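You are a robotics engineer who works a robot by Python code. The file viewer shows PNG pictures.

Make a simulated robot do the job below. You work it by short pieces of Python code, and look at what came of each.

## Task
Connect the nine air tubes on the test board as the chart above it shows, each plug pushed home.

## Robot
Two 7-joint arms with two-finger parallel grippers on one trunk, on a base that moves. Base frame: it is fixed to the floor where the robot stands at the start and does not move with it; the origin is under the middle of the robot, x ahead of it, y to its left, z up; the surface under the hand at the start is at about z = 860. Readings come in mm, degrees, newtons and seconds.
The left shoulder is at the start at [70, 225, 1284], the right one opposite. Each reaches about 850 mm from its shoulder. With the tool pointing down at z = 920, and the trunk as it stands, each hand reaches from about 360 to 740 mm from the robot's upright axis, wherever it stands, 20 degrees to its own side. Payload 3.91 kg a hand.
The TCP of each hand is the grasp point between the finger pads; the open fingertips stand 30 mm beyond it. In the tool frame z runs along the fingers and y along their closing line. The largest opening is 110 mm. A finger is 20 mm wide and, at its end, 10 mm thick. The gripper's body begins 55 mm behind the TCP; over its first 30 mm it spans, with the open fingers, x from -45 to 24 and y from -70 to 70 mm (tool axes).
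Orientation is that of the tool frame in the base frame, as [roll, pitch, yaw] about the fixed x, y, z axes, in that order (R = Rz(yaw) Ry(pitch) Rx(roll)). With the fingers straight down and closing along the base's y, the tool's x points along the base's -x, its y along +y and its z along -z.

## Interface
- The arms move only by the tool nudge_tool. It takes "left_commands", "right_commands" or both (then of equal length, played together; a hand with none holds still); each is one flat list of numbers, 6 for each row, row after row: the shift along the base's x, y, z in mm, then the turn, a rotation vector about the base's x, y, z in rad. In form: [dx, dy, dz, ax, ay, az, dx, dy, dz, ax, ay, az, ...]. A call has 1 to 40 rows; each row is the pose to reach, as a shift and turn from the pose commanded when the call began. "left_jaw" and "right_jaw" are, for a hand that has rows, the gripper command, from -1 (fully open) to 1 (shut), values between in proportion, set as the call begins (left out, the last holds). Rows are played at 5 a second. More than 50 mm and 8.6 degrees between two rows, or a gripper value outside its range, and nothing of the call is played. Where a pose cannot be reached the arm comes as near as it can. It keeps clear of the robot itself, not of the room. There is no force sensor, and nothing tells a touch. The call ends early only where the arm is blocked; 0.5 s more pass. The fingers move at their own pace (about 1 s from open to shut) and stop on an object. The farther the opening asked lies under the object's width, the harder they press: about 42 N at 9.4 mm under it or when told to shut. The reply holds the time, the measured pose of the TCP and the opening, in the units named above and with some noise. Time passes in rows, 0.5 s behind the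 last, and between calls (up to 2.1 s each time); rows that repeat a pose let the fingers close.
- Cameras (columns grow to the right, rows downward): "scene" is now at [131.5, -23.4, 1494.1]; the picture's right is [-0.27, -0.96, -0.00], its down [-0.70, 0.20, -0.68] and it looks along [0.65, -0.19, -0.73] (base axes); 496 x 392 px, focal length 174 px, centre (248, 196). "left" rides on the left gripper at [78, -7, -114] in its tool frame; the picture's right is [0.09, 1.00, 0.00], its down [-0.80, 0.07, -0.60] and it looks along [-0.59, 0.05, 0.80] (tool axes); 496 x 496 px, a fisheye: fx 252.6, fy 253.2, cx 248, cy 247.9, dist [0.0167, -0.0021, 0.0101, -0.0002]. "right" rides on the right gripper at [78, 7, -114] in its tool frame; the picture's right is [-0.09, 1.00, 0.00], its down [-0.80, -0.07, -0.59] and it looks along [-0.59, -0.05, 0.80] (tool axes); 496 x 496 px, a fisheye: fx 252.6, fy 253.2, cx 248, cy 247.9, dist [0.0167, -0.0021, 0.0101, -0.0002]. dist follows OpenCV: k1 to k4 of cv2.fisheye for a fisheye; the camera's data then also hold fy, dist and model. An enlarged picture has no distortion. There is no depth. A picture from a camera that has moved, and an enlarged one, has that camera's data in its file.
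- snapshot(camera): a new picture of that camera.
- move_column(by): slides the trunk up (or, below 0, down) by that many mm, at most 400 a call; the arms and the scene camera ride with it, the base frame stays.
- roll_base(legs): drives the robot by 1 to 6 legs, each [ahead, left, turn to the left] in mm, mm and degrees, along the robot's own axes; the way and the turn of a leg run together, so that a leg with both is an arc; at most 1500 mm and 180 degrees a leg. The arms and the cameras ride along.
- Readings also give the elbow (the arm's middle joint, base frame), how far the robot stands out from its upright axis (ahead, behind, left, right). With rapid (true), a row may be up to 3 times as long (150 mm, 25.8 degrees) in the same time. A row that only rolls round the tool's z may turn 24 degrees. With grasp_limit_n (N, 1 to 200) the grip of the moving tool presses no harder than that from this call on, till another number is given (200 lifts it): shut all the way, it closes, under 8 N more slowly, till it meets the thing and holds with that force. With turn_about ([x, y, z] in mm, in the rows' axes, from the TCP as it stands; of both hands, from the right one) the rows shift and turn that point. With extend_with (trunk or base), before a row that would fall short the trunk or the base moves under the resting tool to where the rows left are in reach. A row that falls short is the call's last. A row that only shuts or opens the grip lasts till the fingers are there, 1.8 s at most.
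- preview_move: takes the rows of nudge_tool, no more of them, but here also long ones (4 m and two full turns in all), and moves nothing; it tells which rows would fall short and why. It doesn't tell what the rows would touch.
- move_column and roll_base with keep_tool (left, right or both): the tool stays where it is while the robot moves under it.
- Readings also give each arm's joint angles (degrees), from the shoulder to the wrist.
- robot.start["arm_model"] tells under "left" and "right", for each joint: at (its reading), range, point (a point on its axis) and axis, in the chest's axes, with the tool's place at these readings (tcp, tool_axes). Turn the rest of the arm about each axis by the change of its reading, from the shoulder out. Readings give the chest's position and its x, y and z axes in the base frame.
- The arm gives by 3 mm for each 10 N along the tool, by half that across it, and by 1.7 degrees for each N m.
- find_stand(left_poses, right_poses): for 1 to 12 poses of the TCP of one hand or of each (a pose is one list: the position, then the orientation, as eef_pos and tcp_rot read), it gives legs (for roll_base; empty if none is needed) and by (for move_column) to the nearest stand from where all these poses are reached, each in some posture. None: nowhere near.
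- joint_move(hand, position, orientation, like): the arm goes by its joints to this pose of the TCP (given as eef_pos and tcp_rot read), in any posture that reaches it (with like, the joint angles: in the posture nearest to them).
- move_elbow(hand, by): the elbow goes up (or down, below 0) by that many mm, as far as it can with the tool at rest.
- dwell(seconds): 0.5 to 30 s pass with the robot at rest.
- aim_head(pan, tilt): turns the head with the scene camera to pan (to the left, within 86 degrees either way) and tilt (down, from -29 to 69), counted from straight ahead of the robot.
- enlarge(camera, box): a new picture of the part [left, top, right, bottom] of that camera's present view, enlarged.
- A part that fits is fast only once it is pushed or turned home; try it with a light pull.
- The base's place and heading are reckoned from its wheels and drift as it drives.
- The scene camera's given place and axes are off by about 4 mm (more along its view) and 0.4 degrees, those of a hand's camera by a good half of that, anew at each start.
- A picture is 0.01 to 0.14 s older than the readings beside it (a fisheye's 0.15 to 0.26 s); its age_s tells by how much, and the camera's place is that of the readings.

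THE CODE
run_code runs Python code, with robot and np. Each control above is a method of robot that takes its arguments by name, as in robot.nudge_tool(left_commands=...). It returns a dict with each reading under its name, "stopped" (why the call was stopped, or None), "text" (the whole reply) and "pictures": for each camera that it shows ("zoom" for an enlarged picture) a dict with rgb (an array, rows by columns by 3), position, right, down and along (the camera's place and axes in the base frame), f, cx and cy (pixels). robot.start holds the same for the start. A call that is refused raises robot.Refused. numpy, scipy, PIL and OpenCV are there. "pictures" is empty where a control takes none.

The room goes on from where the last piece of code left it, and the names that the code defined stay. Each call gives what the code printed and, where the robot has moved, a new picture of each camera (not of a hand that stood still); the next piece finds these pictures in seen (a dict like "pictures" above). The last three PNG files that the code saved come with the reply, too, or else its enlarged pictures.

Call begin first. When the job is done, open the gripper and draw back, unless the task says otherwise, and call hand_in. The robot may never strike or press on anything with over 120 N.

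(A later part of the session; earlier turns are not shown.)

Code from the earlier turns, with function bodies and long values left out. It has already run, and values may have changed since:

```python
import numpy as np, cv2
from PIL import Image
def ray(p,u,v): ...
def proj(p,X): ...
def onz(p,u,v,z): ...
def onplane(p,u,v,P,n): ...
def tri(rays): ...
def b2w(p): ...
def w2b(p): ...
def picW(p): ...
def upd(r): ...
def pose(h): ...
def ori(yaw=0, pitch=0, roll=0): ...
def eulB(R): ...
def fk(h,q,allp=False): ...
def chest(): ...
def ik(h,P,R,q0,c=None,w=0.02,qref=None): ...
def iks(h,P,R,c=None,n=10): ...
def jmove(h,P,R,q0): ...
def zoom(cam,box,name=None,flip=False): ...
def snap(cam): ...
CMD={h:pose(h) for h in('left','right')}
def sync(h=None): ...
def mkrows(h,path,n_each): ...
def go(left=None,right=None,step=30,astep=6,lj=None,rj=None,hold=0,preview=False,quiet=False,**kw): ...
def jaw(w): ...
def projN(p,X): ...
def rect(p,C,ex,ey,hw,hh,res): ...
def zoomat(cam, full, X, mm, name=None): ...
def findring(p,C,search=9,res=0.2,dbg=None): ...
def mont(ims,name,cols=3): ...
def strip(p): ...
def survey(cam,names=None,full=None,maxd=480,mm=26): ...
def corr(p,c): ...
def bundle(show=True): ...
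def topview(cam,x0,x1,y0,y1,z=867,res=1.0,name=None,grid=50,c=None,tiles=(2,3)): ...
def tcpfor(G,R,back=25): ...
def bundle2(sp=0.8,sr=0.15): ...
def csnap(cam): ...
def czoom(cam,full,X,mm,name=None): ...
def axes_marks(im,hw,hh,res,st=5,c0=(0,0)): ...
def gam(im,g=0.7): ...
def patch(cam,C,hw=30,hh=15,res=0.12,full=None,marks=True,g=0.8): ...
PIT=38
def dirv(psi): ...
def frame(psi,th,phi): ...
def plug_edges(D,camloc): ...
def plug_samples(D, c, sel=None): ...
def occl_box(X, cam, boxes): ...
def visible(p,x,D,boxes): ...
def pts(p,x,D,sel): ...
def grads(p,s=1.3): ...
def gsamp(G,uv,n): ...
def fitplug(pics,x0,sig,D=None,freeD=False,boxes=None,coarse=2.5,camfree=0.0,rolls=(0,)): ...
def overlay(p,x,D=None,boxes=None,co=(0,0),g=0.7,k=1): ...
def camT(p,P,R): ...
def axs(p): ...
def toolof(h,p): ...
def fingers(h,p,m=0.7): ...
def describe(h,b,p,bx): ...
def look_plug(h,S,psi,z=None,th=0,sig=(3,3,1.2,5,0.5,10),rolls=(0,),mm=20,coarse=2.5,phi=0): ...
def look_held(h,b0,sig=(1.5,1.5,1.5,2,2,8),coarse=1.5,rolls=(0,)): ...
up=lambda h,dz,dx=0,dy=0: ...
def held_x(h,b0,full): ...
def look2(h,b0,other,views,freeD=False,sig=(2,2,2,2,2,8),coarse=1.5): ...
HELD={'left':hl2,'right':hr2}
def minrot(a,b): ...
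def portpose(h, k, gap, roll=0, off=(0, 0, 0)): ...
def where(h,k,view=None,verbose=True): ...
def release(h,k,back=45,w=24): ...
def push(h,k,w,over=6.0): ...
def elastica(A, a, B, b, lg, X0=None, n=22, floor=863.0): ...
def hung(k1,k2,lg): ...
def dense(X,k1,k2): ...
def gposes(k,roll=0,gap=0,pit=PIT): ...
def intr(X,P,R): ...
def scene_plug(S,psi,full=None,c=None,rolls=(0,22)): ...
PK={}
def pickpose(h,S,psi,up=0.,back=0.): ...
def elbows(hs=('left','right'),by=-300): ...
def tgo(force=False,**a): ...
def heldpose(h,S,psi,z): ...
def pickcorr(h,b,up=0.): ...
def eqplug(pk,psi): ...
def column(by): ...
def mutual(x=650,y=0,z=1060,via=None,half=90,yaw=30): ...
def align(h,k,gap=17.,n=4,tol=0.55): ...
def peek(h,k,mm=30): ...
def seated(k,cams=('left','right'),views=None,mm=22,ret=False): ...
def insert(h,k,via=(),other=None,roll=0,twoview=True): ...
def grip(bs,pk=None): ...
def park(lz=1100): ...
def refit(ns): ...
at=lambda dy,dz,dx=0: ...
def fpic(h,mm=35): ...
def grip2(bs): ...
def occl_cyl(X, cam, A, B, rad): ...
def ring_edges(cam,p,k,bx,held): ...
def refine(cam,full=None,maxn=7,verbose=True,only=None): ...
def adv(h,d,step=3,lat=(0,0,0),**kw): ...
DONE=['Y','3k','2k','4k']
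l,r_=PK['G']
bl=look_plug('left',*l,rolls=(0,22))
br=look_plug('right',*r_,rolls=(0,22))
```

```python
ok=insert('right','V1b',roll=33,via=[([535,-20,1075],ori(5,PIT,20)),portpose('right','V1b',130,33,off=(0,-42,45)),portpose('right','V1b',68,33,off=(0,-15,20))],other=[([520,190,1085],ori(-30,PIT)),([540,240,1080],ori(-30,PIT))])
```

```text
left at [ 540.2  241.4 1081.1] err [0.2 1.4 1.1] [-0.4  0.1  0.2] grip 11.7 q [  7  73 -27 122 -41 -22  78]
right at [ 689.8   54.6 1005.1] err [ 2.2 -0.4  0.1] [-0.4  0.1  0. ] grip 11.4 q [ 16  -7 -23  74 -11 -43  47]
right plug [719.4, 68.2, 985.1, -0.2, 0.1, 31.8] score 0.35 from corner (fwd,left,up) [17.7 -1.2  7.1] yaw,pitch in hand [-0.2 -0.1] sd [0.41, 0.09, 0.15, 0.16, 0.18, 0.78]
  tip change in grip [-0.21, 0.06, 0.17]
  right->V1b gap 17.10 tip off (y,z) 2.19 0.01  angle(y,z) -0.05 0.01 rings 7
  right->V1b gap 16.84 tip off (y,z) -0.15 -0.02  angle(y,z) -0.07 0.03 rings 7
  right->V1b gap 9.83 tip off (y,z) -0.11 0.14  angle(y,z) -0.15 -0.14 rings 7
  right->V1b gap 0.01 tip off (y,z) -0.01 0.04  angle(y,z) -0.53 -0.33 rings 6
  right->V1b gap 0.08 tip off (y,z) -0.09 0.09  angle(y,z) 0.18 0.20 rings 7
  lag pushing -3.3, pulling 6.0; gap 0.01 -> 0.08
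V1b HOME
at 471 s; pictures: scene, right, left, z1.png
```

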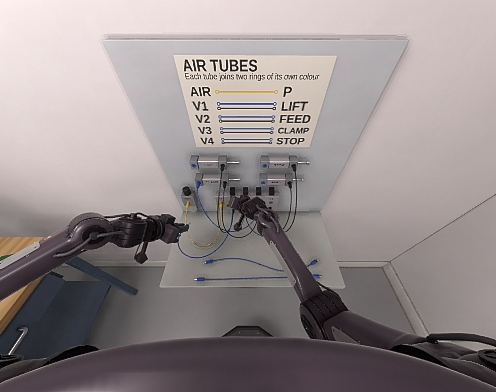

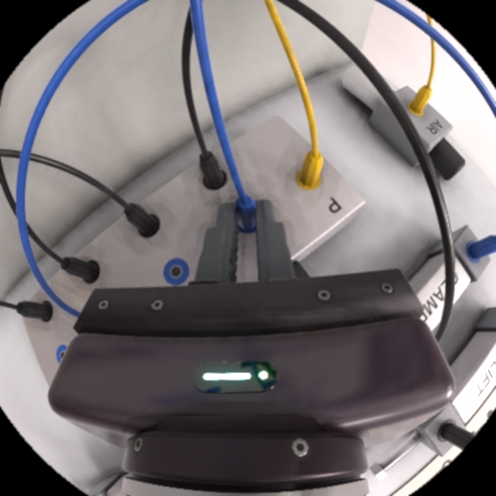

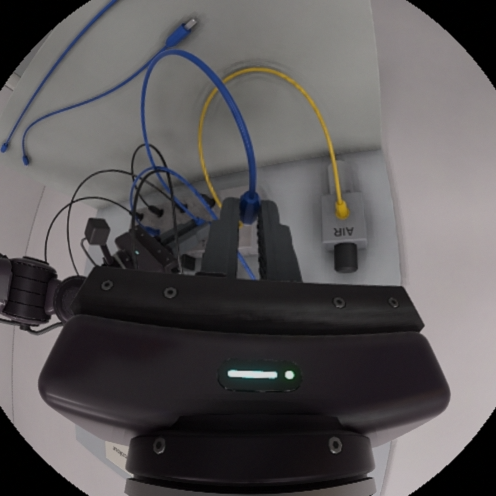

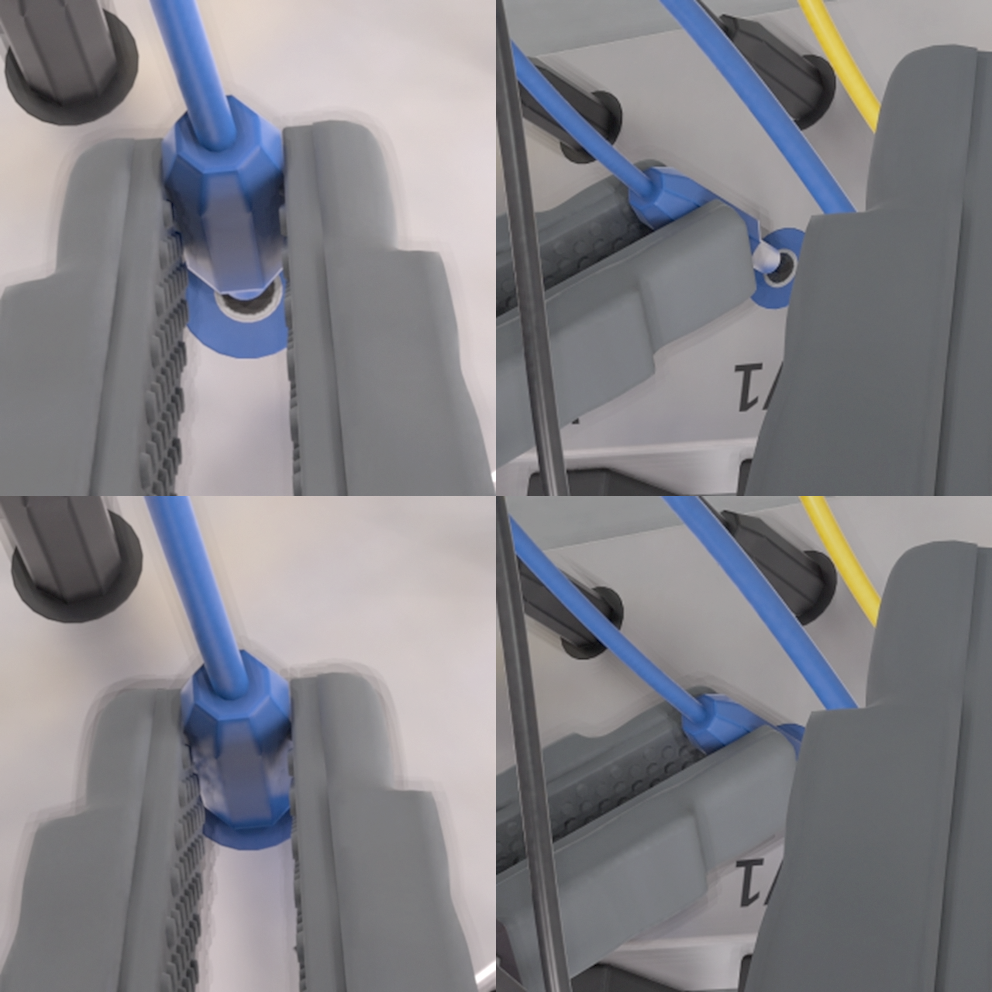

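```python
release('right','V1b')
tgo(right=[([600,-15,1070],ori(0,PIT,33)),([520,-50,1085],ori(0,PIT,15)),([520,-200,1080],ori(0,PIT))],quiet=True,step=20)
ok=insert('left','LIFTb',via=[([560,215,1160],ori(-15,PIT)),([615,202,1225],ori(0,PIT))])
```

```text
left at [ 687.2  202.5 1231.5] err [ 1.5 -0.  -0.4] [-0.2 -0.3 -0. ] grip 11.7 q [ 82  49 -74 101 -74 -31 132]
left plug [716.9, 200.9, 1206.1, -0.5, 0.3, 0.7] score 0.37 from corner (fwd,left,up) [20.4 -0.6  3.9] yaw,pitch in hand [0.2 0.1] sd [0.41, 0.07, 0.17, 0.16, 0.17, 0.71]
  tip change in grip [0.04, -0.11, 0.29]
  left->LIFTb gap 19.04 tip off (y,z) 0.03 1.15  angle(y,z) 0.20 -0.02 rings 7
  left->LIFTb gap 16.98 tip off (y,z) 0.16 -0.25  angle(y,z) 0.18 -0.02 rings 5
  left->LIFTb gap 9.77 tip off (y,z) 0.11 -0.26  angle(y,z) 0.12 0.00 rings 7
  left->LIFTb gap -0.13 tip off (y,z) 0.08 -0.32  angle(y,z) -0.43 0.10 rings 6
  left->LIFTb gap -0.15 tip off (y,z) 0.05 -0.23  angle(y,z) 0.49 -0.11 rings 5
  lag pushing -4.9, pulling 3.9; gap -0.13 -> -0.15
LIFTb HOME
at 488 s; pictures: scene, right, left, z1.png
```

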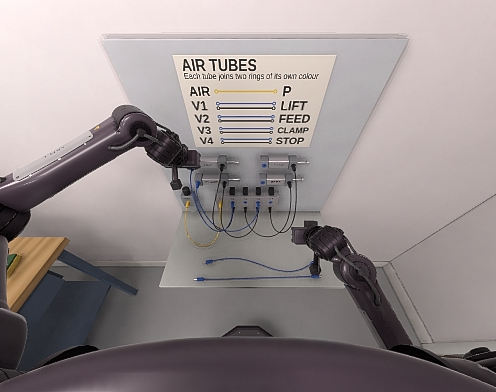

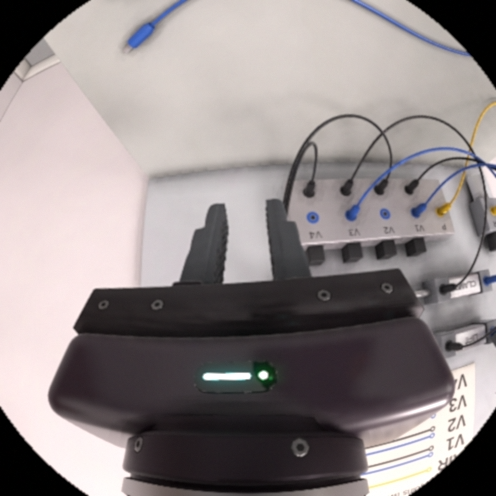

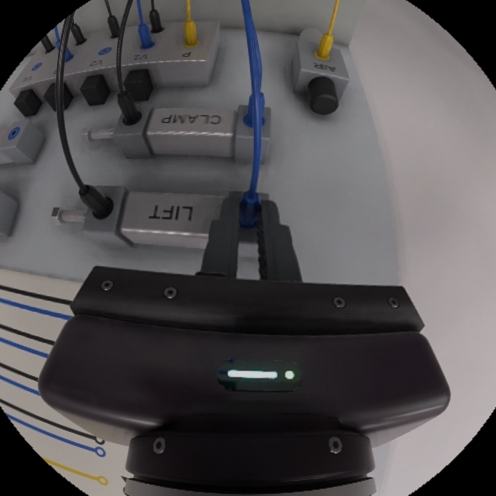

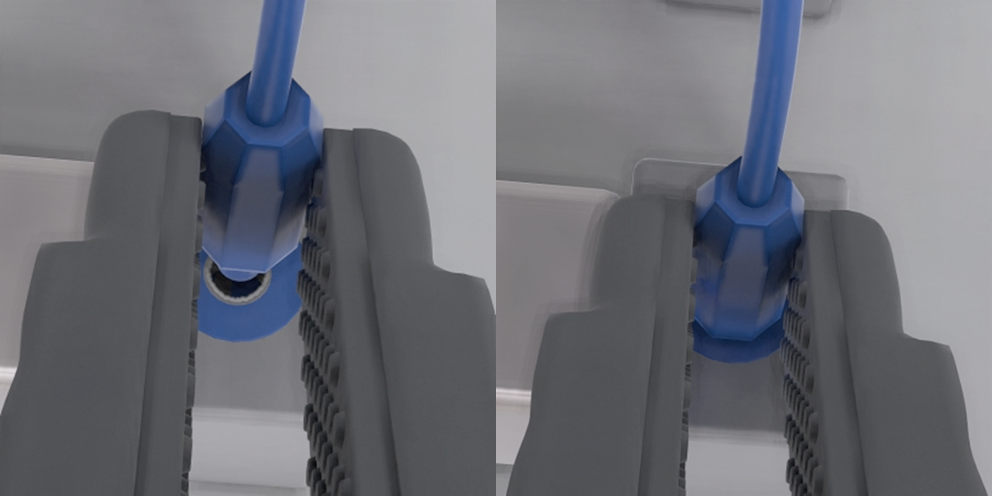

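```python
release('left','LIFTb'); DONE.append('1b')
tgo(left=[([600,250,1245],ori(0,PIT)),([560,330,1120],ori(0,PIT))],right=[([560,-340,1100],ori(0,PIT))],lj=jaw(26),rj=jaw(22),quiet=True)
elbows(('left',),-200)
refit('FH')
l,r_=PK['F']; le=eqplug(l,92)
tgo(left=[([520,250,1050],ori(20,PIT)),([485,180,975],ori(55,PIT)),pickpose('left',le[0],82,35,6),pickpose('left',*le,13,4)],
    right=[([520,-320,1050],ori(-20,PIT)),([490,-290,980],ori(-50,PIT)),pickpose('right',*r_,40,8),pickpose('right',*r_,13,4)],hold=2,step=22)
bl=look_plug('left',*l,rolls=(0,22)); br=look_plug('right',*r_,rolls=(0,22)); mont([bl['im'],br['im']],'z1.png')
```

```text
left elbow [ 146.5  432.2 1201.2] [ -4  43  13 120 -72 -47  88] [-1.3  1.2  0.9]
F [496.3 177.2 867.2 103.4   0.    5. ] 0.32
F [ 503.1 -304.1  867.2  -61.5   -0.2    4.6] 0.32
H [427.  202.4 867.1  91.2  -0.1  -3.4] 0.30
H [ 439.  -297.9  867.2  -88.4   -0.2    2.6] 0.33
left at [500.1 144.  905.7] err [0.4 0.5 0.1] [ 0.3  0.2 -0.3] grip 26.4 q [  22   15  -59   77    9 -108  131]
right at [ 489.9 -274.4  902.6] err [ 1.5  0.3 -0.4] [-0.2  0.2 -0.2] grip 22.3 q [ 14  42 -61  97   9 -87 112]
left plug [498.5, 179.3, 865.2, 103.1, 0.5, 20.3] score 0.18 from corner (fwd,left,up) [ 23.4   1.4 -12.9] yaw,pitch in hand [11.4  0.2] sd [0.07, 0.63, 0.32, 0.16, 0.24, 0.68]
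right plug [502.5, -303.6, 866.8, -61.7, 0.4, 0.8] score 0.26 from corner (fwd,left,up) [20.9 -2.9 -6.3] yaw,pitch in hand [-0.1  0.3] sd [0.23, 0.49, 0.24, 0.13, 0.22, 0.6]
at 504 s; pictures: scene, right, left, z3.png, z1.png
```

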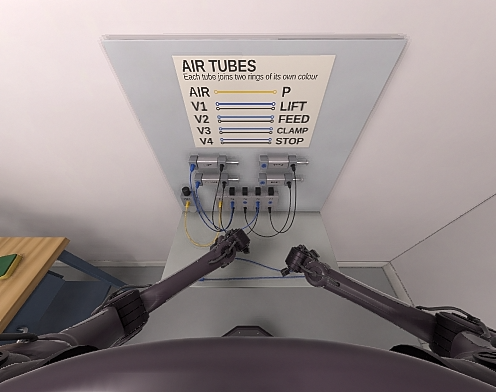

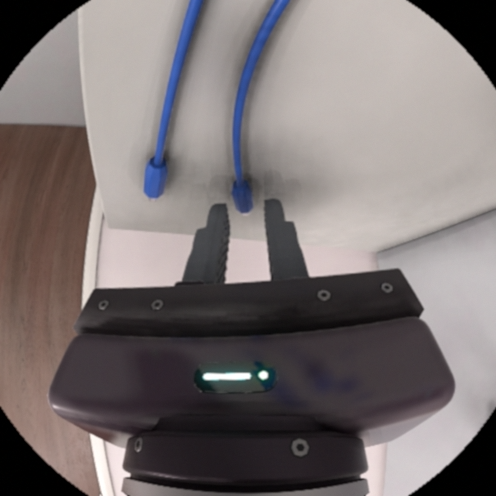

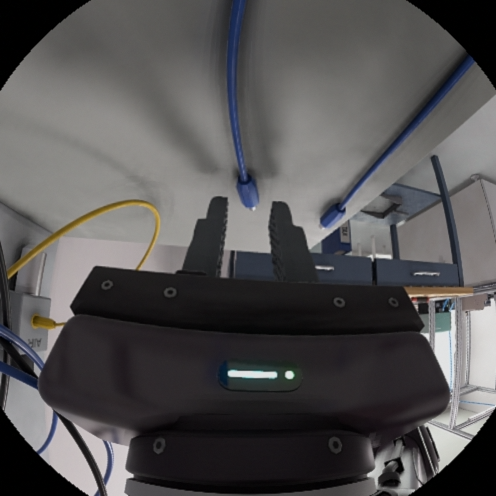

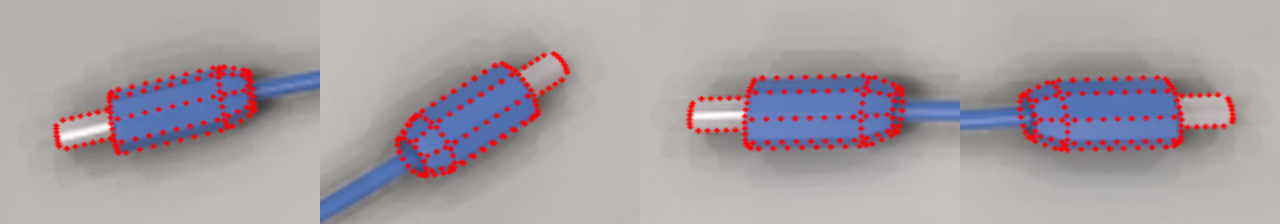

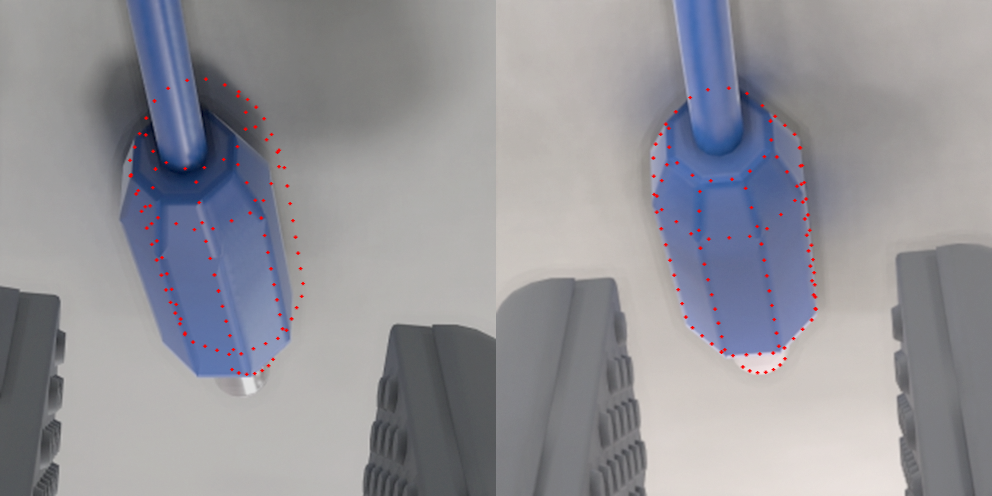

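```python
bl=look_plug('left',*l,coarse=4.5); Image.fromarray(bl['im']).save('z3.png')
assert bl['score']>0.24
grip({'left':bl,'right':br})
tgo(left=[up('left',10,0,0),(CMD['left'][0]+np.array([0,0,50]),ori(80,PIT))],right=[up('right',10,0,0),up('right',70,0,-4)],step=12)
mutual(505,-70,1090,via=([([495,130,1020],ori(42,PIT)),([495,60,1085],ori(0,PIT))],[([495,-260,1030],ori(-40,PIT)),([500,-190,1085],ori(0,PIT))]))
```

```text
left plug [499.3, 178.8, 868.1, 103.3, -0.2, -1.9] score 0.27 from corner (fwd,left,up) [ 22.9   0.7 -10. ] yaw,pitch in hand [11.6 -0.5] sd [0.06, 0.52, 0.25, 0.14, 0.21, 0.61]
left plug [498.0, 177.7, 865.4, 103.4, -0.3, -0.8] score 0.28 from corner (fwd,left,up) [18.7  3.2  2.8] yaw,pitch in hand [11.7 -0.6] sd [0.07, 0.51, 0.21, 0.14, 0.2, 0.59]
right plug [503.1, -305.2, 865.9, -61.8, 0.3, -1.6] score 0.25 from corner (fwd,left,up) [19.3 -2.3  4.8] yaw,pitch in hand [-0.1  0.2] sd [0.25, 0.53, 0.22, 0.15, 0.21, 0.74]
grips [11.2, 11.3]
left plug [500.7, 177.8, 867.1, 91.4, 0.1, -2.4] score 0.25 from corner (fwd,left,up) [19.2 -0.9  5.3] yaw,pitch in hand [-0.4 -0.2] sd [0.13, 0.81, 0.32, 0.22, 0.26, 0.78]
right plug [505.2, -307.3, 866.3, -61.2, -0.3, 2.9] score 0.27 from corner (fwd,left,up) [20.7 -1.2  6.3] yaw,pitch in hand [ 0.4 -0.5] sd [0.37, 0.73, 0.3, 0.23, 0.29, 0.81]
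left at [500.  146.6 941.2] err [-0.4  0.1  0.5] [0.3 0.  0.3] grip 11.2 q [  22   21  -62   88    6 -109  126]
right at [ 489.6 -284.   958.8] err [ 1.9 -0.9  0.1] [-0.   0.  -0.1] grip 11.3 q [ 10  46 -53 108   9 -92 107]
left at [ 505.4   22.4 1090.1] err [0.4 2.4 0.1] [-0.   0.1 -0.2] grip 11.2 q [  3  18 -27 123 -52 -71  59]
right at [ 507.7 -157.8 1090.5] err [2.7 2.2 0.5] [-0.5 -0.2 -0.3] grip 11.3 q [ -6  15   5 127 -81 -57  61]
left rings V1b:62/0.03 P:50/0.03 V2b:96/0.03 V1k:54/0.03 V2k:62/0.04 V3k:25/0.04 corr [0.19, 0.15, 0.48, -0.03, 0.03, 0.06]
right rings V4b:96/0.06 V4k:39/0.02 corr [0.48, 0.41, -0.39, -0.03, 0.06, 0.01]
left plug [532.7, 4.4, 1065.3, -30.3, -0.0, -0.2] score 0.37 from corner (fwd,left,up) [21.  -0.7  4.5] yaw,pitch in hand [-0.2  0.1] sd [0.09, 0.11, 0.08, 0.18, 0.11, 0.67]
left plug [532.7, 4.4, 1065.4, -30.3, -0.0, -0.3] score 0.38 from corner (fwd,left,up) [21.  -0.7  4.5] yaw,pitch in hand [-0.2  0.1] sd [0.09, 0.11, 0.08, 0.18, 0.11, 0.66]
right plug [533.8, -145.2, 1067.4, 29.2, -0.6, -0.0] score 0.35 from corner (fwd,left,up) [19.1 -1.4  7. ] yaw,pitch in hand [-0.7 -0.6] sd [0.09, 0.12, 0.08, 0.21, 0.11, 0.79]
right plug [533.8, -145.2, 1067.5, 29.3, -0.5, -0.4] score 0.35 from corner (fwd,left,up) [19.1 -1.4  7. ] yaw,pitch in hand [-0.6 -0.5] sd [0.09, 0.12, 0.08, 0.22, 0.12, 0.81]
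at 515 s; pictures: scene, right, left, z3.png, z1.png, z2.png
```

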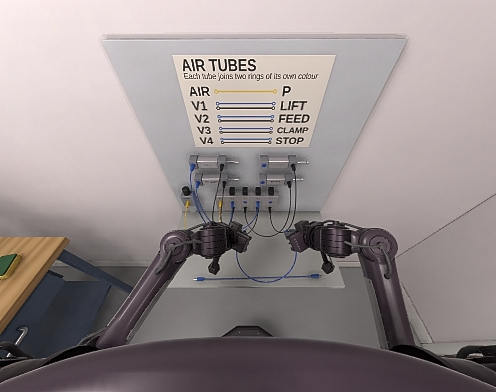

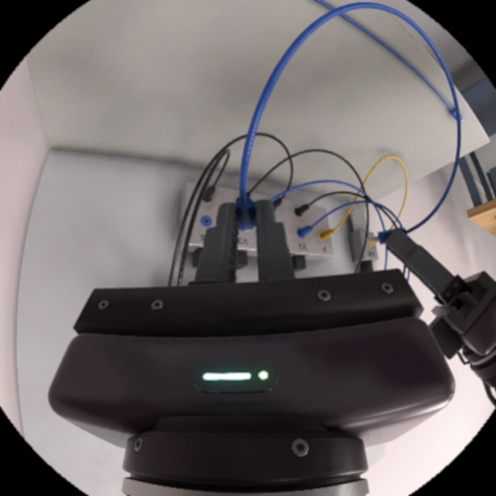

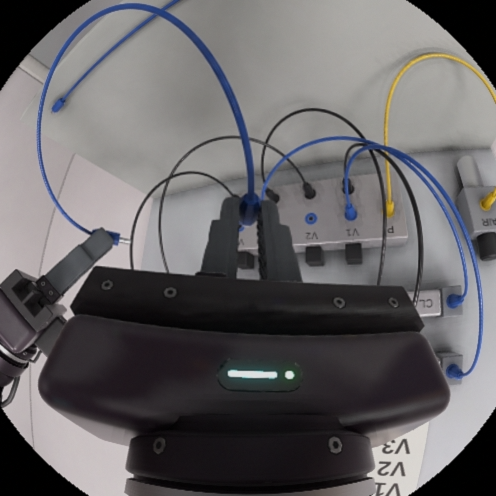

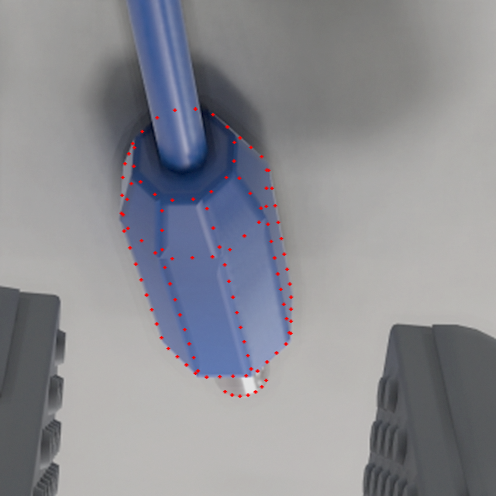

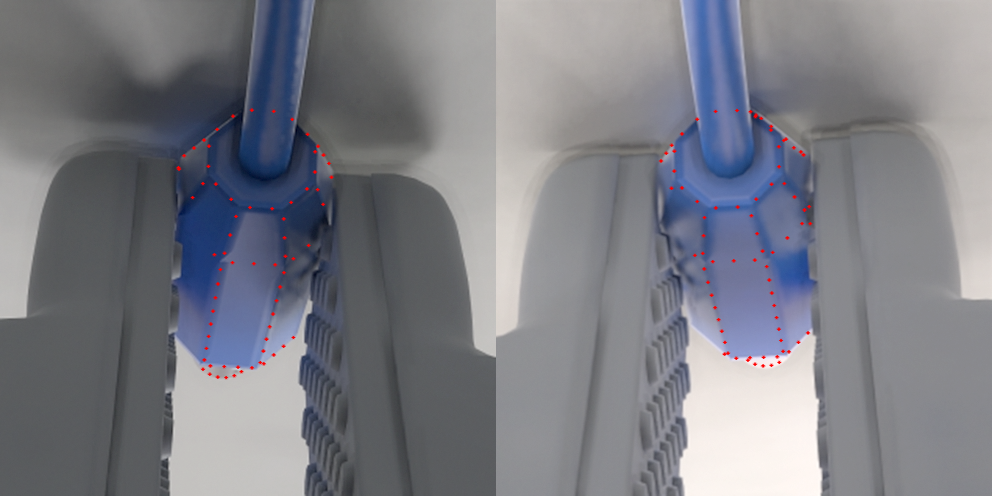

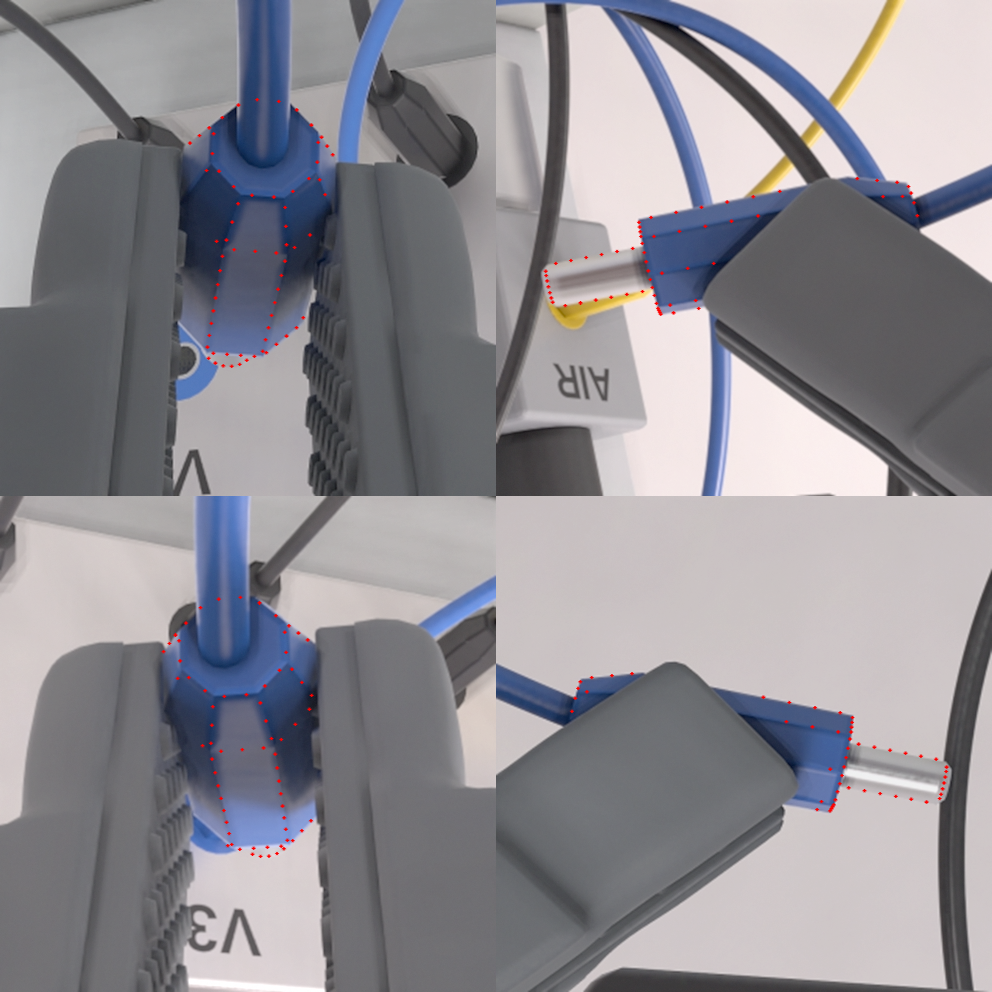

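```python
ok=insert('left','V2b',roll=6,via=[([535,0,1075],ori(0,PIT,6)),portpose('left','V2b',130,6,off=(0,-8,45)),portpose('left','V2b',68,6,off=(0,-2,20))],other=[([510,-200,1085],ori(30,PIT)),([525,-210,1075],ori(35,PIT))])
```

```text
left at [ 684.1    5.6 1010.4] err [-0.3  1.2 -0.2] [-0.1 -0.1 -0.3] grip 11.2 q [ 41  13 -62  76 -17 -69  74]
right at [ 527.2 -208.5 1074.5] err [ 2.2  1.5 -0.5] [-0.1  0.  -0.4] grip 11.3 q [ -6  35   3 121 -71 -39  59]
left plug [716.5, 6.9, 984.9, -0.5, 0.3, 5.6] score 0.38 from corner (fwd,left,up) [21.  -0.7  4.7] yaw,pitch in hand [-0.1  0.3] sd [0.42, 0.09, 0.17, 0.18, 0.18, 0.82]
  tip change in grip [0.01, -0.0, 0.26]
  left->V2b gap 18.49 tip off (y,z) 0.14 0.08  angle(y,z) 0.15 0.30 rings 7
  left->V2b gap 9.46 tip off (y,z) 0.03 -0.14  angle(y,z) -0.08 0.28 rings 7
  left->V2b gap -0.41 tip off (y,z) -0.02 -0.30  angle(y,z) -0.46 0.30 rings 7
  left->V2b gap -0.33 tip off (y,z) -0.01 -0.17  angle(y,z) 0.31 0.42 rings 7
  lag pushing -4.3, pulling 4.7; gap -0.41 -> -0.33
V2b HOME
at 524 s; pictures: scene, right, left, z1.png
```

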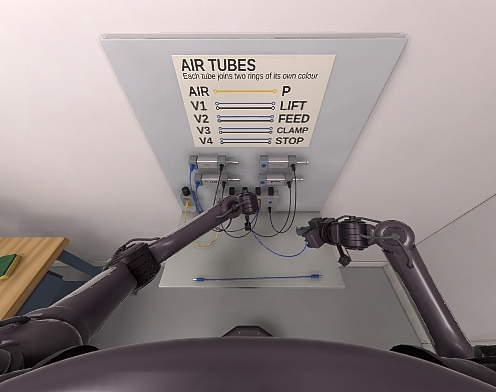

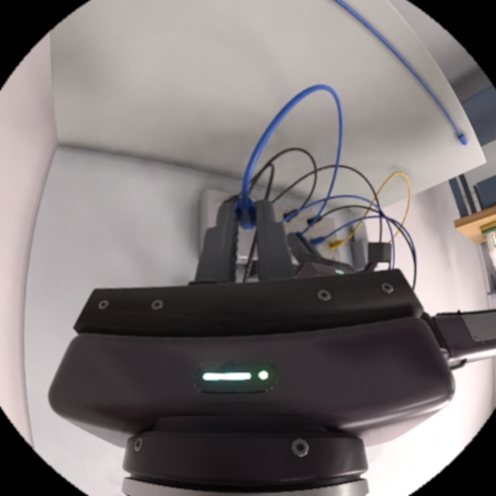

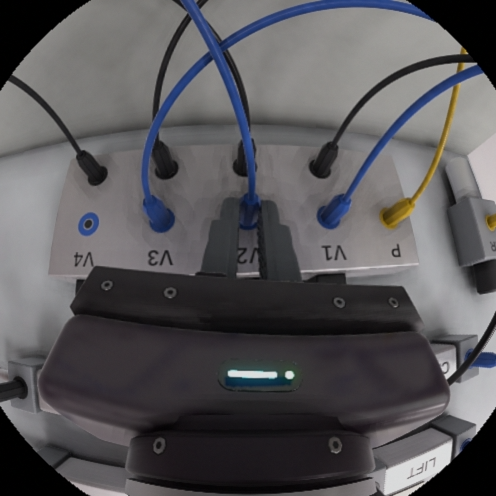

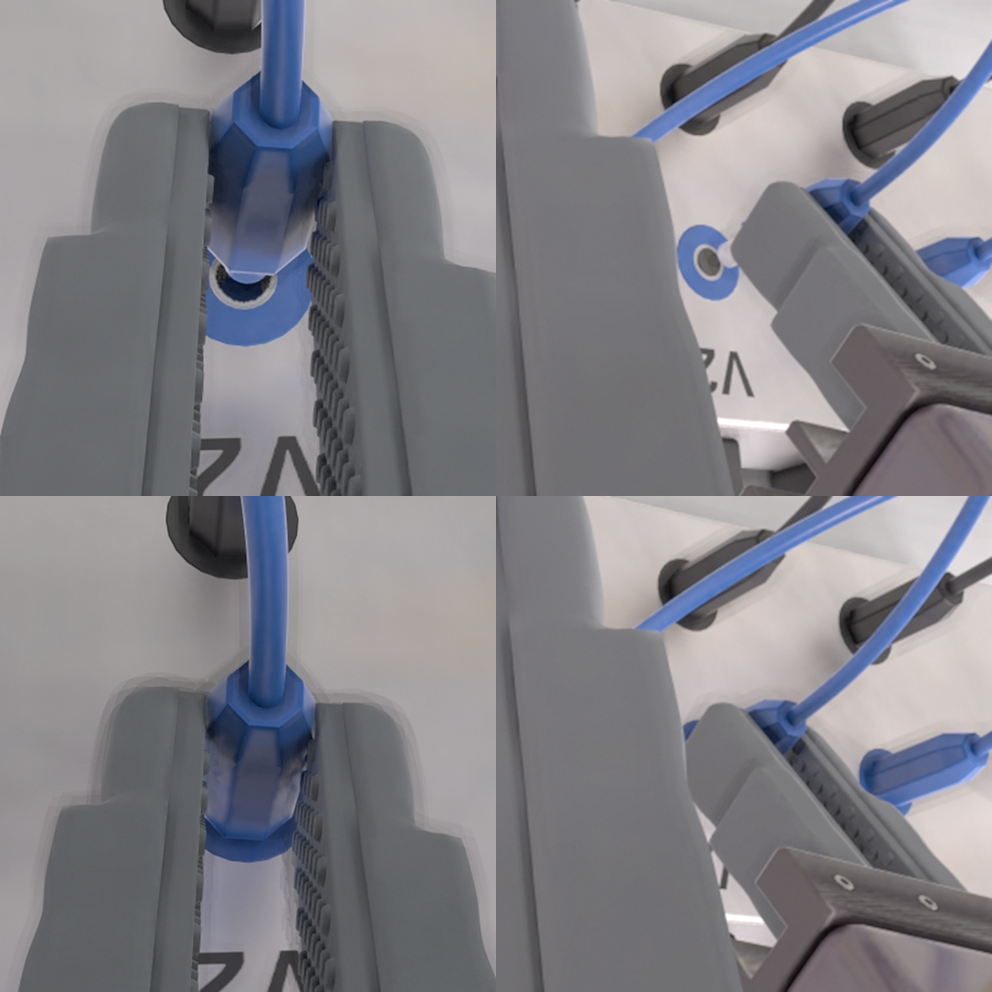

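```python
release('left','V2b')
tgo(left=[([600,-5,1085],ori(0,PIT,6)),([505,0,1090],ori(0,PIT,3)),([505,170,1080],ori(0,PIT))],quiet=True,step=20)
ok=insert('right','FEEDb',via=[([520,-120,1120],ori(15,PIT)),([560,-70,1145],ori(0,PIT))])
```

```text
right at [ 688.3  -66.5 1137.2] err [ 2.6  1.1 -0.8] [-0.2  0.3 -0.4] grip 11.3 q [ 82  26 -90  90 -65 -41 145]
right plug [717.8, -67.9, 1115.4, 0.1, 0.1, 0.2] score 0.38 from corner (fwd,left,up) [19.  -1.   7.1] yaw,pitch in hand [-0.  -0.2] sd [0.42, 0.08, 0.16, 0.17, 0.17, 0.86]
  tip change in grip [-0.05, 0.5, 0.18]
  right->FEEDb gap 16.95 tip off (y,z) 1.69 0.40  angle(y,z) -0.16 0.31 rings 7
  right->FEEDb gap 17.19 tip off (y,z) -1.52 -0.53  angle(y,z) -0.16 0.35 rings 7
  right->FEEDb gap 17.39 tip off (y,z) -0.10 -0.37  angle(y,z) -0.17 0.29 rings 7
  right->FEEDb gap 10.16 tip off (y,z) -0.46 0.27  angle(y,z) -0.27 0.38 rings 7
  right->FEEDb gap 0.56 tip off (y,z) -0.33 0.15  angle(y,z) -0.73 0.30 rings 7
  right->FEEDb gap 0.63 tip off (y,z) -0.46 0.20  angle(y,z) 0.18 0.41 rings 7
  lag pushing -4.9, pulling 4.3; gap 0.56 -> 0.63
FEEDb HOME
at 544 s; pictures: scene, right, left, z1.png
```

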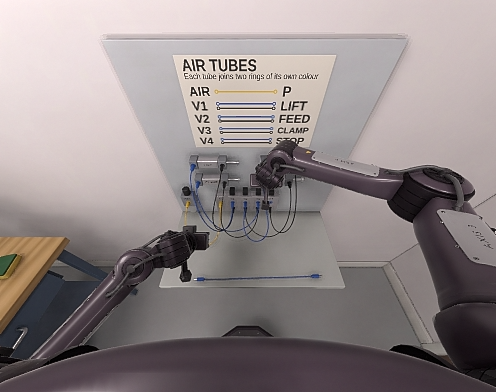

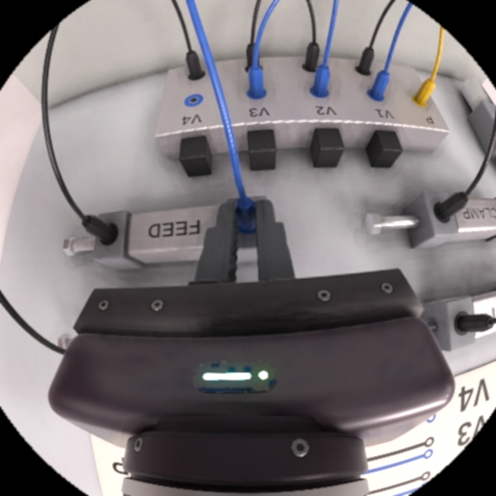

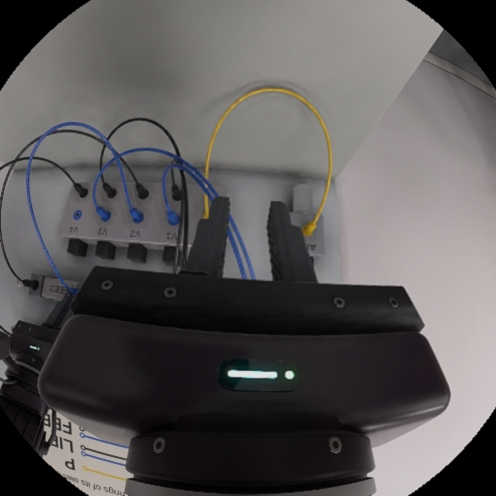

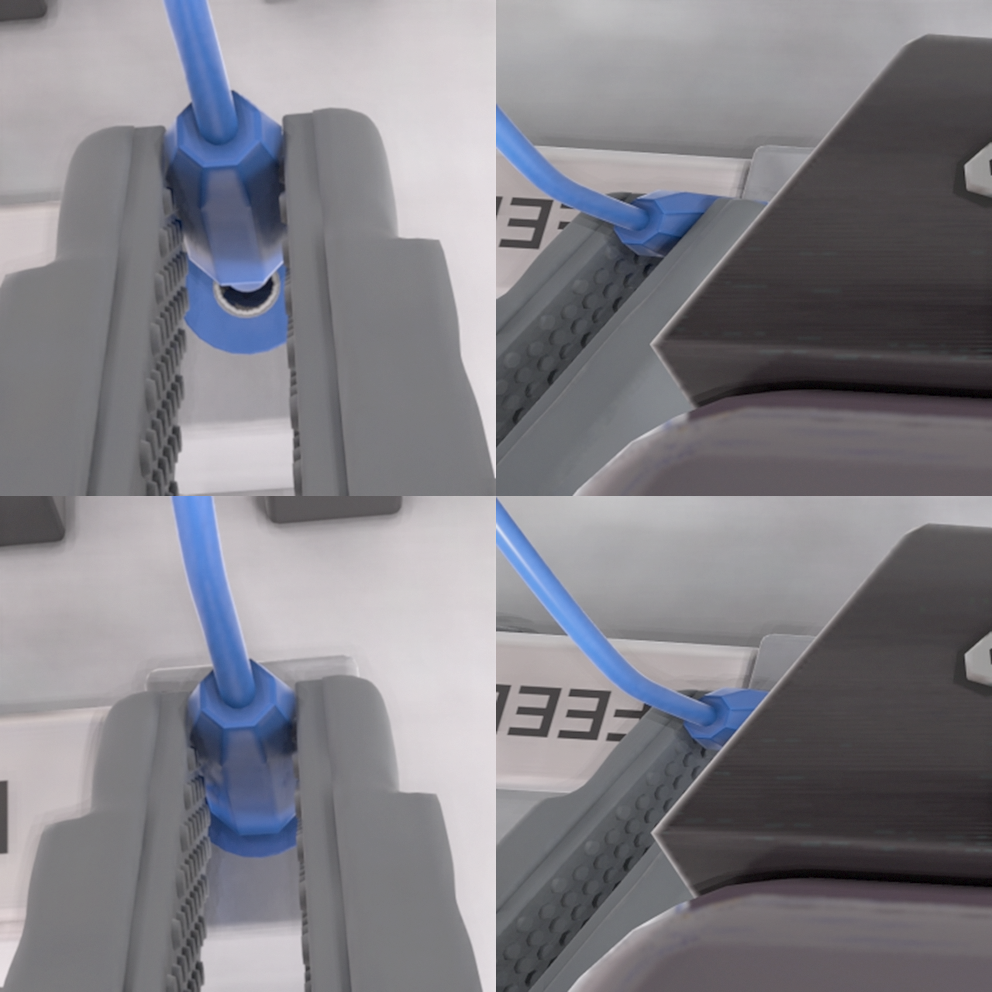

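```python
adv('right',8.5,step=2); w=where('right','FEEDb',verbose=False); print(pose('right')[0]-CMD['right'][0])
adv('right',-8.5); w=where('right','FEEDb',verbose=False)
b=look_held('right',HELD['right'],sig=(1.5,1.5,1.5,1,1,4),coarse=1.0); Image.fromarray(b['im']).save('z1.png')
```

```text
right->FEEDb gap 0.61 tip off (y,z) -0.29 0.11  angle(y,z) -0.70 -0.04 rings 7
[-7.1  0.5  0.4]
  right->FEEDb gap 0.60 tip off (y,z) -0.31 0.15  angle(y,z) -0.10 0.20 rings 7
right plug [734.4, -68.2, 1116.6, -0.0, -0.2, -1.0] score 0.27 from corner (fwd,left,up) [18.2 -1.1  7.4] yaw,pitch in hand [-0.2 -0.6] sd [0.74, 0.09, 0.28, 0.2, 0.24, 0.76]
at 546 s; pictures: scene, z1.png
```

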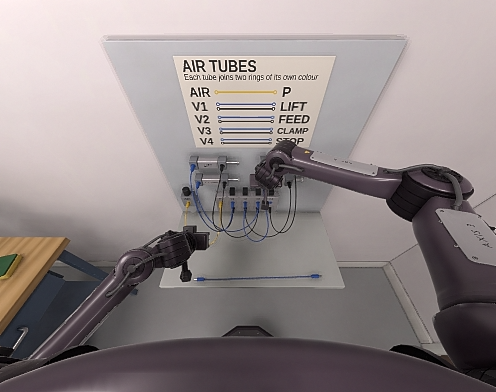

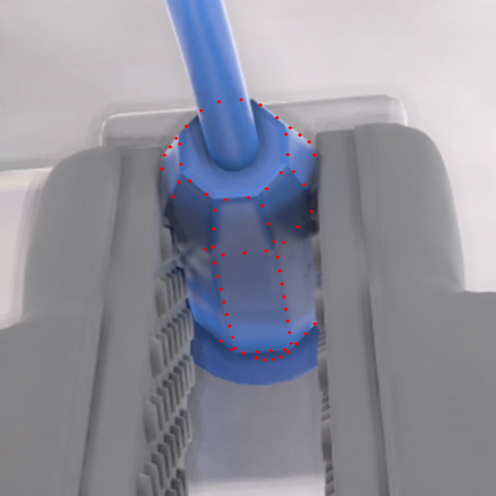

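```python
release('right','FEEDb'); DONE.append('2b')
tgo(right=[([590,-70,1195],ori(0,PIT)),([520,-90,1180],ori(0,PIT)),([520,-260,1110],ori(0,PIT))],rj=jaw(22),quiet=True)
elbows(('right',),-300)
for h in('left','right'):
    for k in('V4b','STOPb'):
        for q0 in([90,30,-90,95,-70,-30,150],[35,0,-30,90,0,-90,40]):
            q,e,mg=ik(h,*gposes(k),np.array(q0,float)); print(h,k,np.round(q).astype(int),round(e,1),round(mg))
refit('H')
l,r_=PK['H']
tgo(left=[([480,200,1030],ori(25,PIT)),([450,195,965],ori(55,PIT)),pickpose('left',l[0],80,32,6),pickpose('left',*l,13,4)],
    right=[([490,-290,1040],ori(-25,PIT)),([455,-285,970],ori(-55,PIT)),pickpose('right',r_[0],-80,32,6),pickpose('right',*r_,13,4)],hold=2,step=22,lj=jaw(22))
bl=look_plug('left',*l,coarse=4.5); br=look_plug('right',*r_,coarse=4.5); mont([bl['im'],br['im']],'z1.png')
```

```text
Traceback (most recent call last):
  File "code89", line 3, in <module>
    tgo(right=[([590,-70,1195],ori(0,PIT)),([520,-90,1180],ori(0,PIT)),([520,-260,1110],ori(0,PIT))],rj=jaw(22),quiet=True)
    ~~~^^^^^^^^^^^^^^^^^^^^^^^^^^^^^^^^^^^^^^^^^^^^^^^^^^^^^^^^^^^^^^^^^^^^^^^^^^^^^^^^^^^^^^^^^^^^^^^^^^^^^^^^^^^^^^^^^^^^
  File "code44", line 18, in tgo
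    if 'every row' not in t and not force: raise RuntimeError('preview: '+t)
                                           ^^^^^^^^^^^^^^^^^^^^^^^^^^^^^^^^^
RuntimeError: preview: right hand would fall short: row 4, 5, 6, 7 (row 4: joint 5, 7 at its end (1 is at the shoulder); short by 14.0 mm and 0.0 degrees; another posture of the arm reaches the last pose; with extend_with the robot looks for a place from which the rows are in reach)
at 549 s; pictures: scene, right
```

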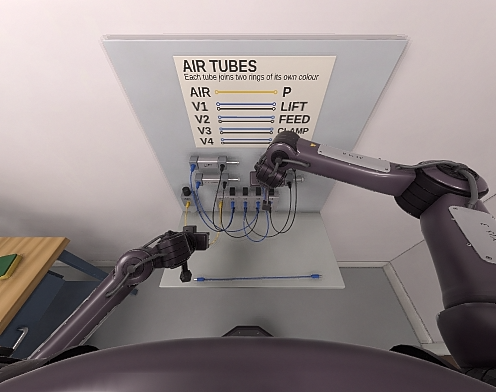

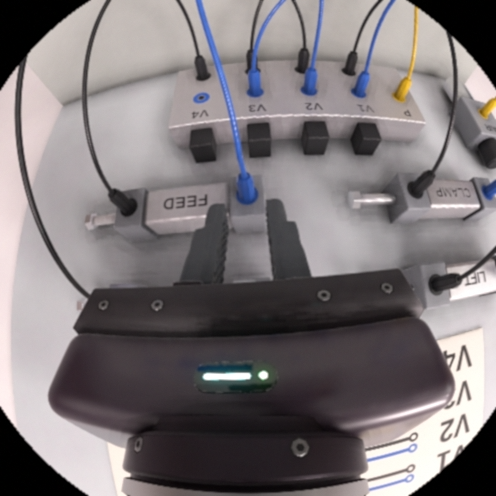

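```python
tgo(right=[([590,-75,1170],ori(8,PIT+5)),([525,-100,1140],ori(20,PIT+5)),([520,-260,1090],ori(10,PIT))],rj=jaw(22))
elbows(('right',),-300)
for h in('left','right'):
    for k in('V4b','STOPb'):
        for q0 in([90,30,-90,95,-70,-30,150],[35,0,-30,90,0,-90,40]):
            q,e,mg=ik(h,*gposes(k),np.array(q0,float)); print(h,k,np.round(q).astype(int),round(e,1),round(mg))
refit('H')
l,r_=PK['H']
tgo(left=[([480,200,1030],ori(25,PIT)),([450,195,965],ori(55,PIT)),pickpose('left',l[0],80,32,6),pickpose('left',*l,13,4)],
    right=[([490,-290,1040],ori(-25,PIT)),([455,-285,970],ori(-55,PIT)),pickpose('right',r_[0],-80,32,6),pickpose('right',*r_,13,4)],hold=2,step=22,lj=jaw(22))
bl=look_plug('left',*l,coarse=4.5); br=look_plug('right',*r_,coarse=4.5); mont([bl['im'],br['im']],'z1.png')
```

```text
right at [ 521.9 -258.8 1089.9] err [ 1.9  1.2 -0.1] [-0.4 -0.2  0.1] grip 22.3 q [  74   82 -102  130  -31  -36  105]
right elbow [ 108.2 -404.  1174.3] [-13  35   9 128 -64 -52  75] [0.3 0.6 0.9]
left V4b [ 50  -8 -68  48 -17 -60  83] 0.0 15
left V4b [ 50  -8 -68  48 -17 -60  83] 0.0 15
left STOPb [ 95  -1 -91  66 -75 -29 153] 0.0 9
left STOPb [ 47  -8 -40  79  -8 -91  48] 0.0 15
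right V4b [ 40  27 -56  80 -30 -54  83] 0.0 50
right V4b [ 30  21 -42  81 -19 -59  62] 0.0 44
right STOPb [ 99  24 -97  88 -69 -25 151] 0.0 15
right STOPb [ 36   2 -30  95  19 -93  11] 0.0 22
H [427.1 202.3 867.2  91.3  -0.1  -4.9] 0.30
H [ 439.1 -297.9  867.1  -88.4   -0.3    2.4] 0.33
left at [429.1 169.4 905.9] err [1.8 1.2 0.3] [ 0.3  0.3 -0.1] grip 22.3 q [  16   25  -66   91   20 -111  129]
right at [ 442.9 -264.8  903.3] err [3.5 0.2 0.3] [-0.1  0.4 -0. ] grip 22.3 q [  11   36  -60   95   25 -103  117]
left plug [429.3, 200.9, 867.8, 91.4, -0.4, -1.2] score 0.28 from corner (fwd,left,up) [21.  -0.9 -9.9] yaw,pitch in hand [ 0.2 -0.7] sd [0.07, 0.53, 0.25, 0.13, 0.22, 0.69]
right plug [438.9, -296.8, 866.5, -88.7, -0.2, -3.3] score 0.26 from corner (fwd,left,up) [20.4 -3.4 -6. ] yaw,pitch in hand [-0.3 -0.3] sd [0.06, 0.55, 0.25, 0.14, 0.2, 0.71]
at 561 s; pictures: scene, right, left, z3.png, z1.png
```

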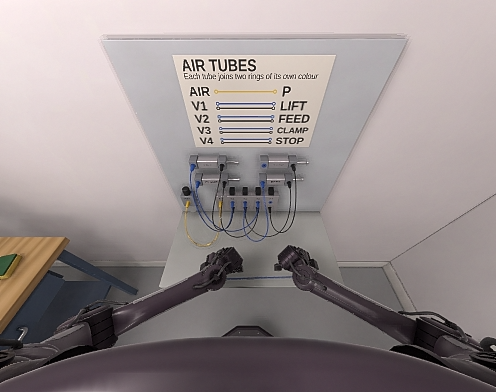

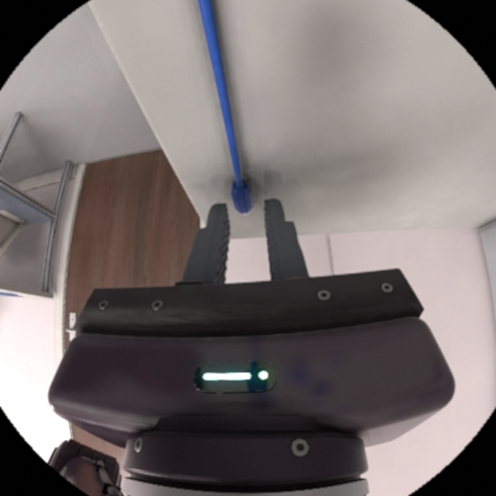

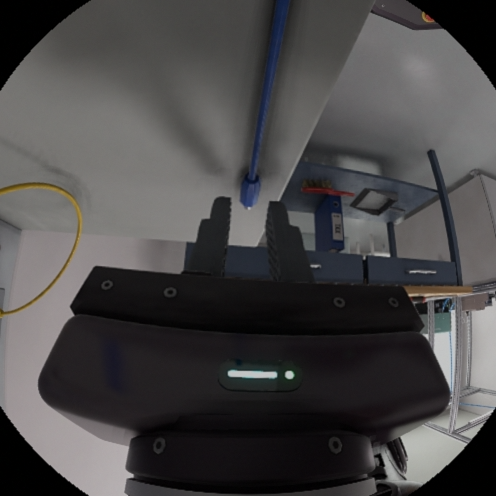

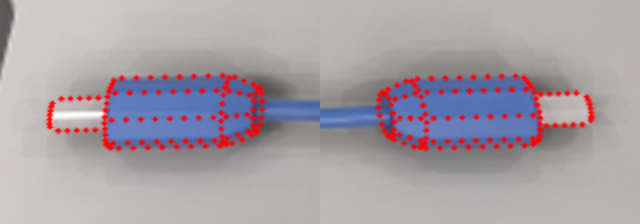

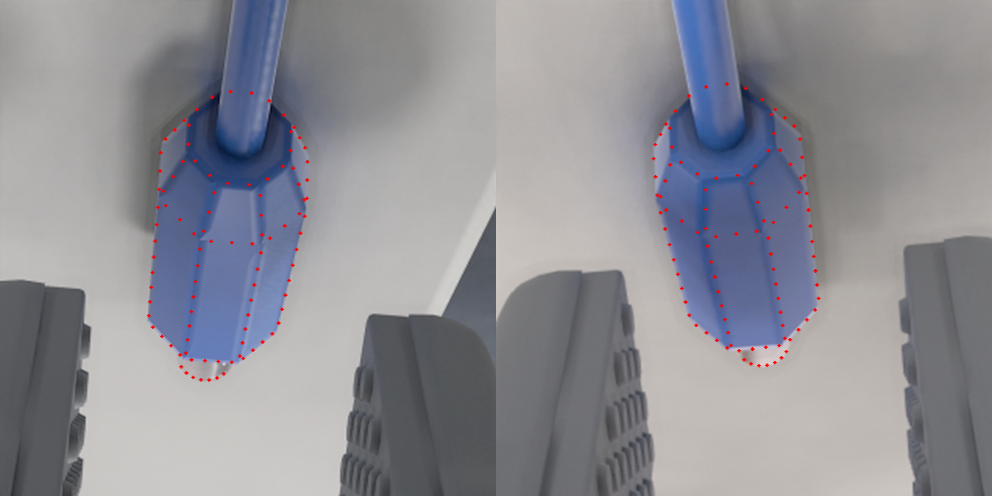

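```python
grip({'left':bl,'right':br})
tgo(left=[up('left',10,0,-2),(CMD['left'][0]+np.array([25,-4,45]),ori(75,PIT))],right=[up('right',10,0,2),(CMD['right'][0]+np.array([20,4,55]),ori(-75,PIT))],step=12)
mutual(500,-20,1090,via=([([480,140,1020],ori(42,PIT)),([490,100,1085],ori(0,PIT))],[([485,-240,1030],ori(-40,PIT)),([495,-150,1085],ori(0,PIT))]))
```

```text
left plug [428.9, 202.0, 867.3, 91.5, -0.4, 0.4] score 0.29 from corner (fwd,left,up) [19.4 -0.8  3.8] yaw,pitch in hand [ 0.3 -0.7] sd [0.07, 0.54, 0.22, 0.15, 0.2, 0.71]
right plug [439.7, -299.1, 867.0, -88.6, 0.2, -2.4] score 0.27 from corner (fwd,left,up) [19.8 -1.9  5.5] yaw,pitch in hand [-0.3  0. ] sd [0.06, 0.59, 0.22, 0.15, 0.22, 0.72]
grips [11.1, 11.5]
left plug [429.8, 202.0, 867.8, 90.8, 0.1, -2.2] score 0.26 from corner (fwd,left,up) [20.6 -0.8  4.7] yaw,pitch in hand [-0.3 -0.2] sd [0.11, 0.83, 0.33, 0.19, 0.25, 0.79]
right plug [438.1, -297.3, 868.5, -88.9, 0.3, -2.3] score 0.26 from corner (fwd,left,up) [17.5 -1.2  7.2] yaw,pitch in hand [-0.4  0. ] sd [0.11, 0.75, 0.28, 0.24, 0.29, 0.79]
left at [454.5 166.  937.4] err [1.5 0.6 0.4] [ 0.3 -0.1  0.1] grip 11.1 q [  20   30  -70   99   14 -108  123]
right at [ 458.6 -263.1  944.2] err [ 1.8  1.5 -0.5] [ 0.1  0.2 -0.2] grip 11.5 q [  13   42  -61  105   21 -102  111]
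left at [ 501.3   72.  1090.8] err [1.3 2.  0.8] [-0.2 -0.2  0. ] grip 11.1 q [-11   5  -8 127 -54 -71  38]
right at [ 502.3 -110.5 1089.3] err [ 2.3 -0.5 -0.7] [-0.1 -0.3 -0.3] grip 11.5 q [ -2  27 -13 128 -66 -59  69]
left rings P:44/0.03 V1b:62/0.03 V2b:22/0.04 V1k:59/0.03 AIR:57/0.02 V2k:40/0.03 corr [-1.21, 0.8, -0.3, -0.07, -0.03, 0.02]
right rings V4b:96/0.04 V3b:35/0.05 V4k:62/0.05 V3k:62/0.03 corr [0.05, -0.43, 0.16, 0.07, -0.0, -0.04]
left plug [528.6, 54.3, 1065.5, -29.9, 0.4, 1.1] score 0.38 from corner (fwd,left,up) [21.4 -0.7  4.1] yaw,pitch in hand [0.1 0.1] sd [0.09, 0.11, 0.08, 0.18, 0.11, 0.65]
left plug [528.6, 54.3, 1065.5, -29.9, 0.3, 1.1] score 0.38 from corner (fwd,left,up) [21.4 -0.7  4. ] yaw,pitch in hand [0.1 0. ] sd [0.09, 0.11, 0.08, 0.19, 0.11, 0.63]
right plug [527.3, -95.9, 1066.8, 28.4, 0.3, -1.8] score 0.36 from corner (fwd,left,up) [18.1 -1.6  7.1] yaw,pitch in hand [-1.4  0.1] sd [0.09, 0.11, 0.08, 0.19, 0.11, 0.66]
right plug [527.3, -95.8, 1066.9, 28.6, 0.4, -1.8] score 0.36 from corner (fwd,left,up) [18.1 -1.5  7.2] yaw,pitch in hand [-1.2  0.2] sd [0.09, 0.11, 0.08, 0.18, 0.11, 0.66]
at 572 s; pictures: scene, right, left, z1.png, z2.png
```

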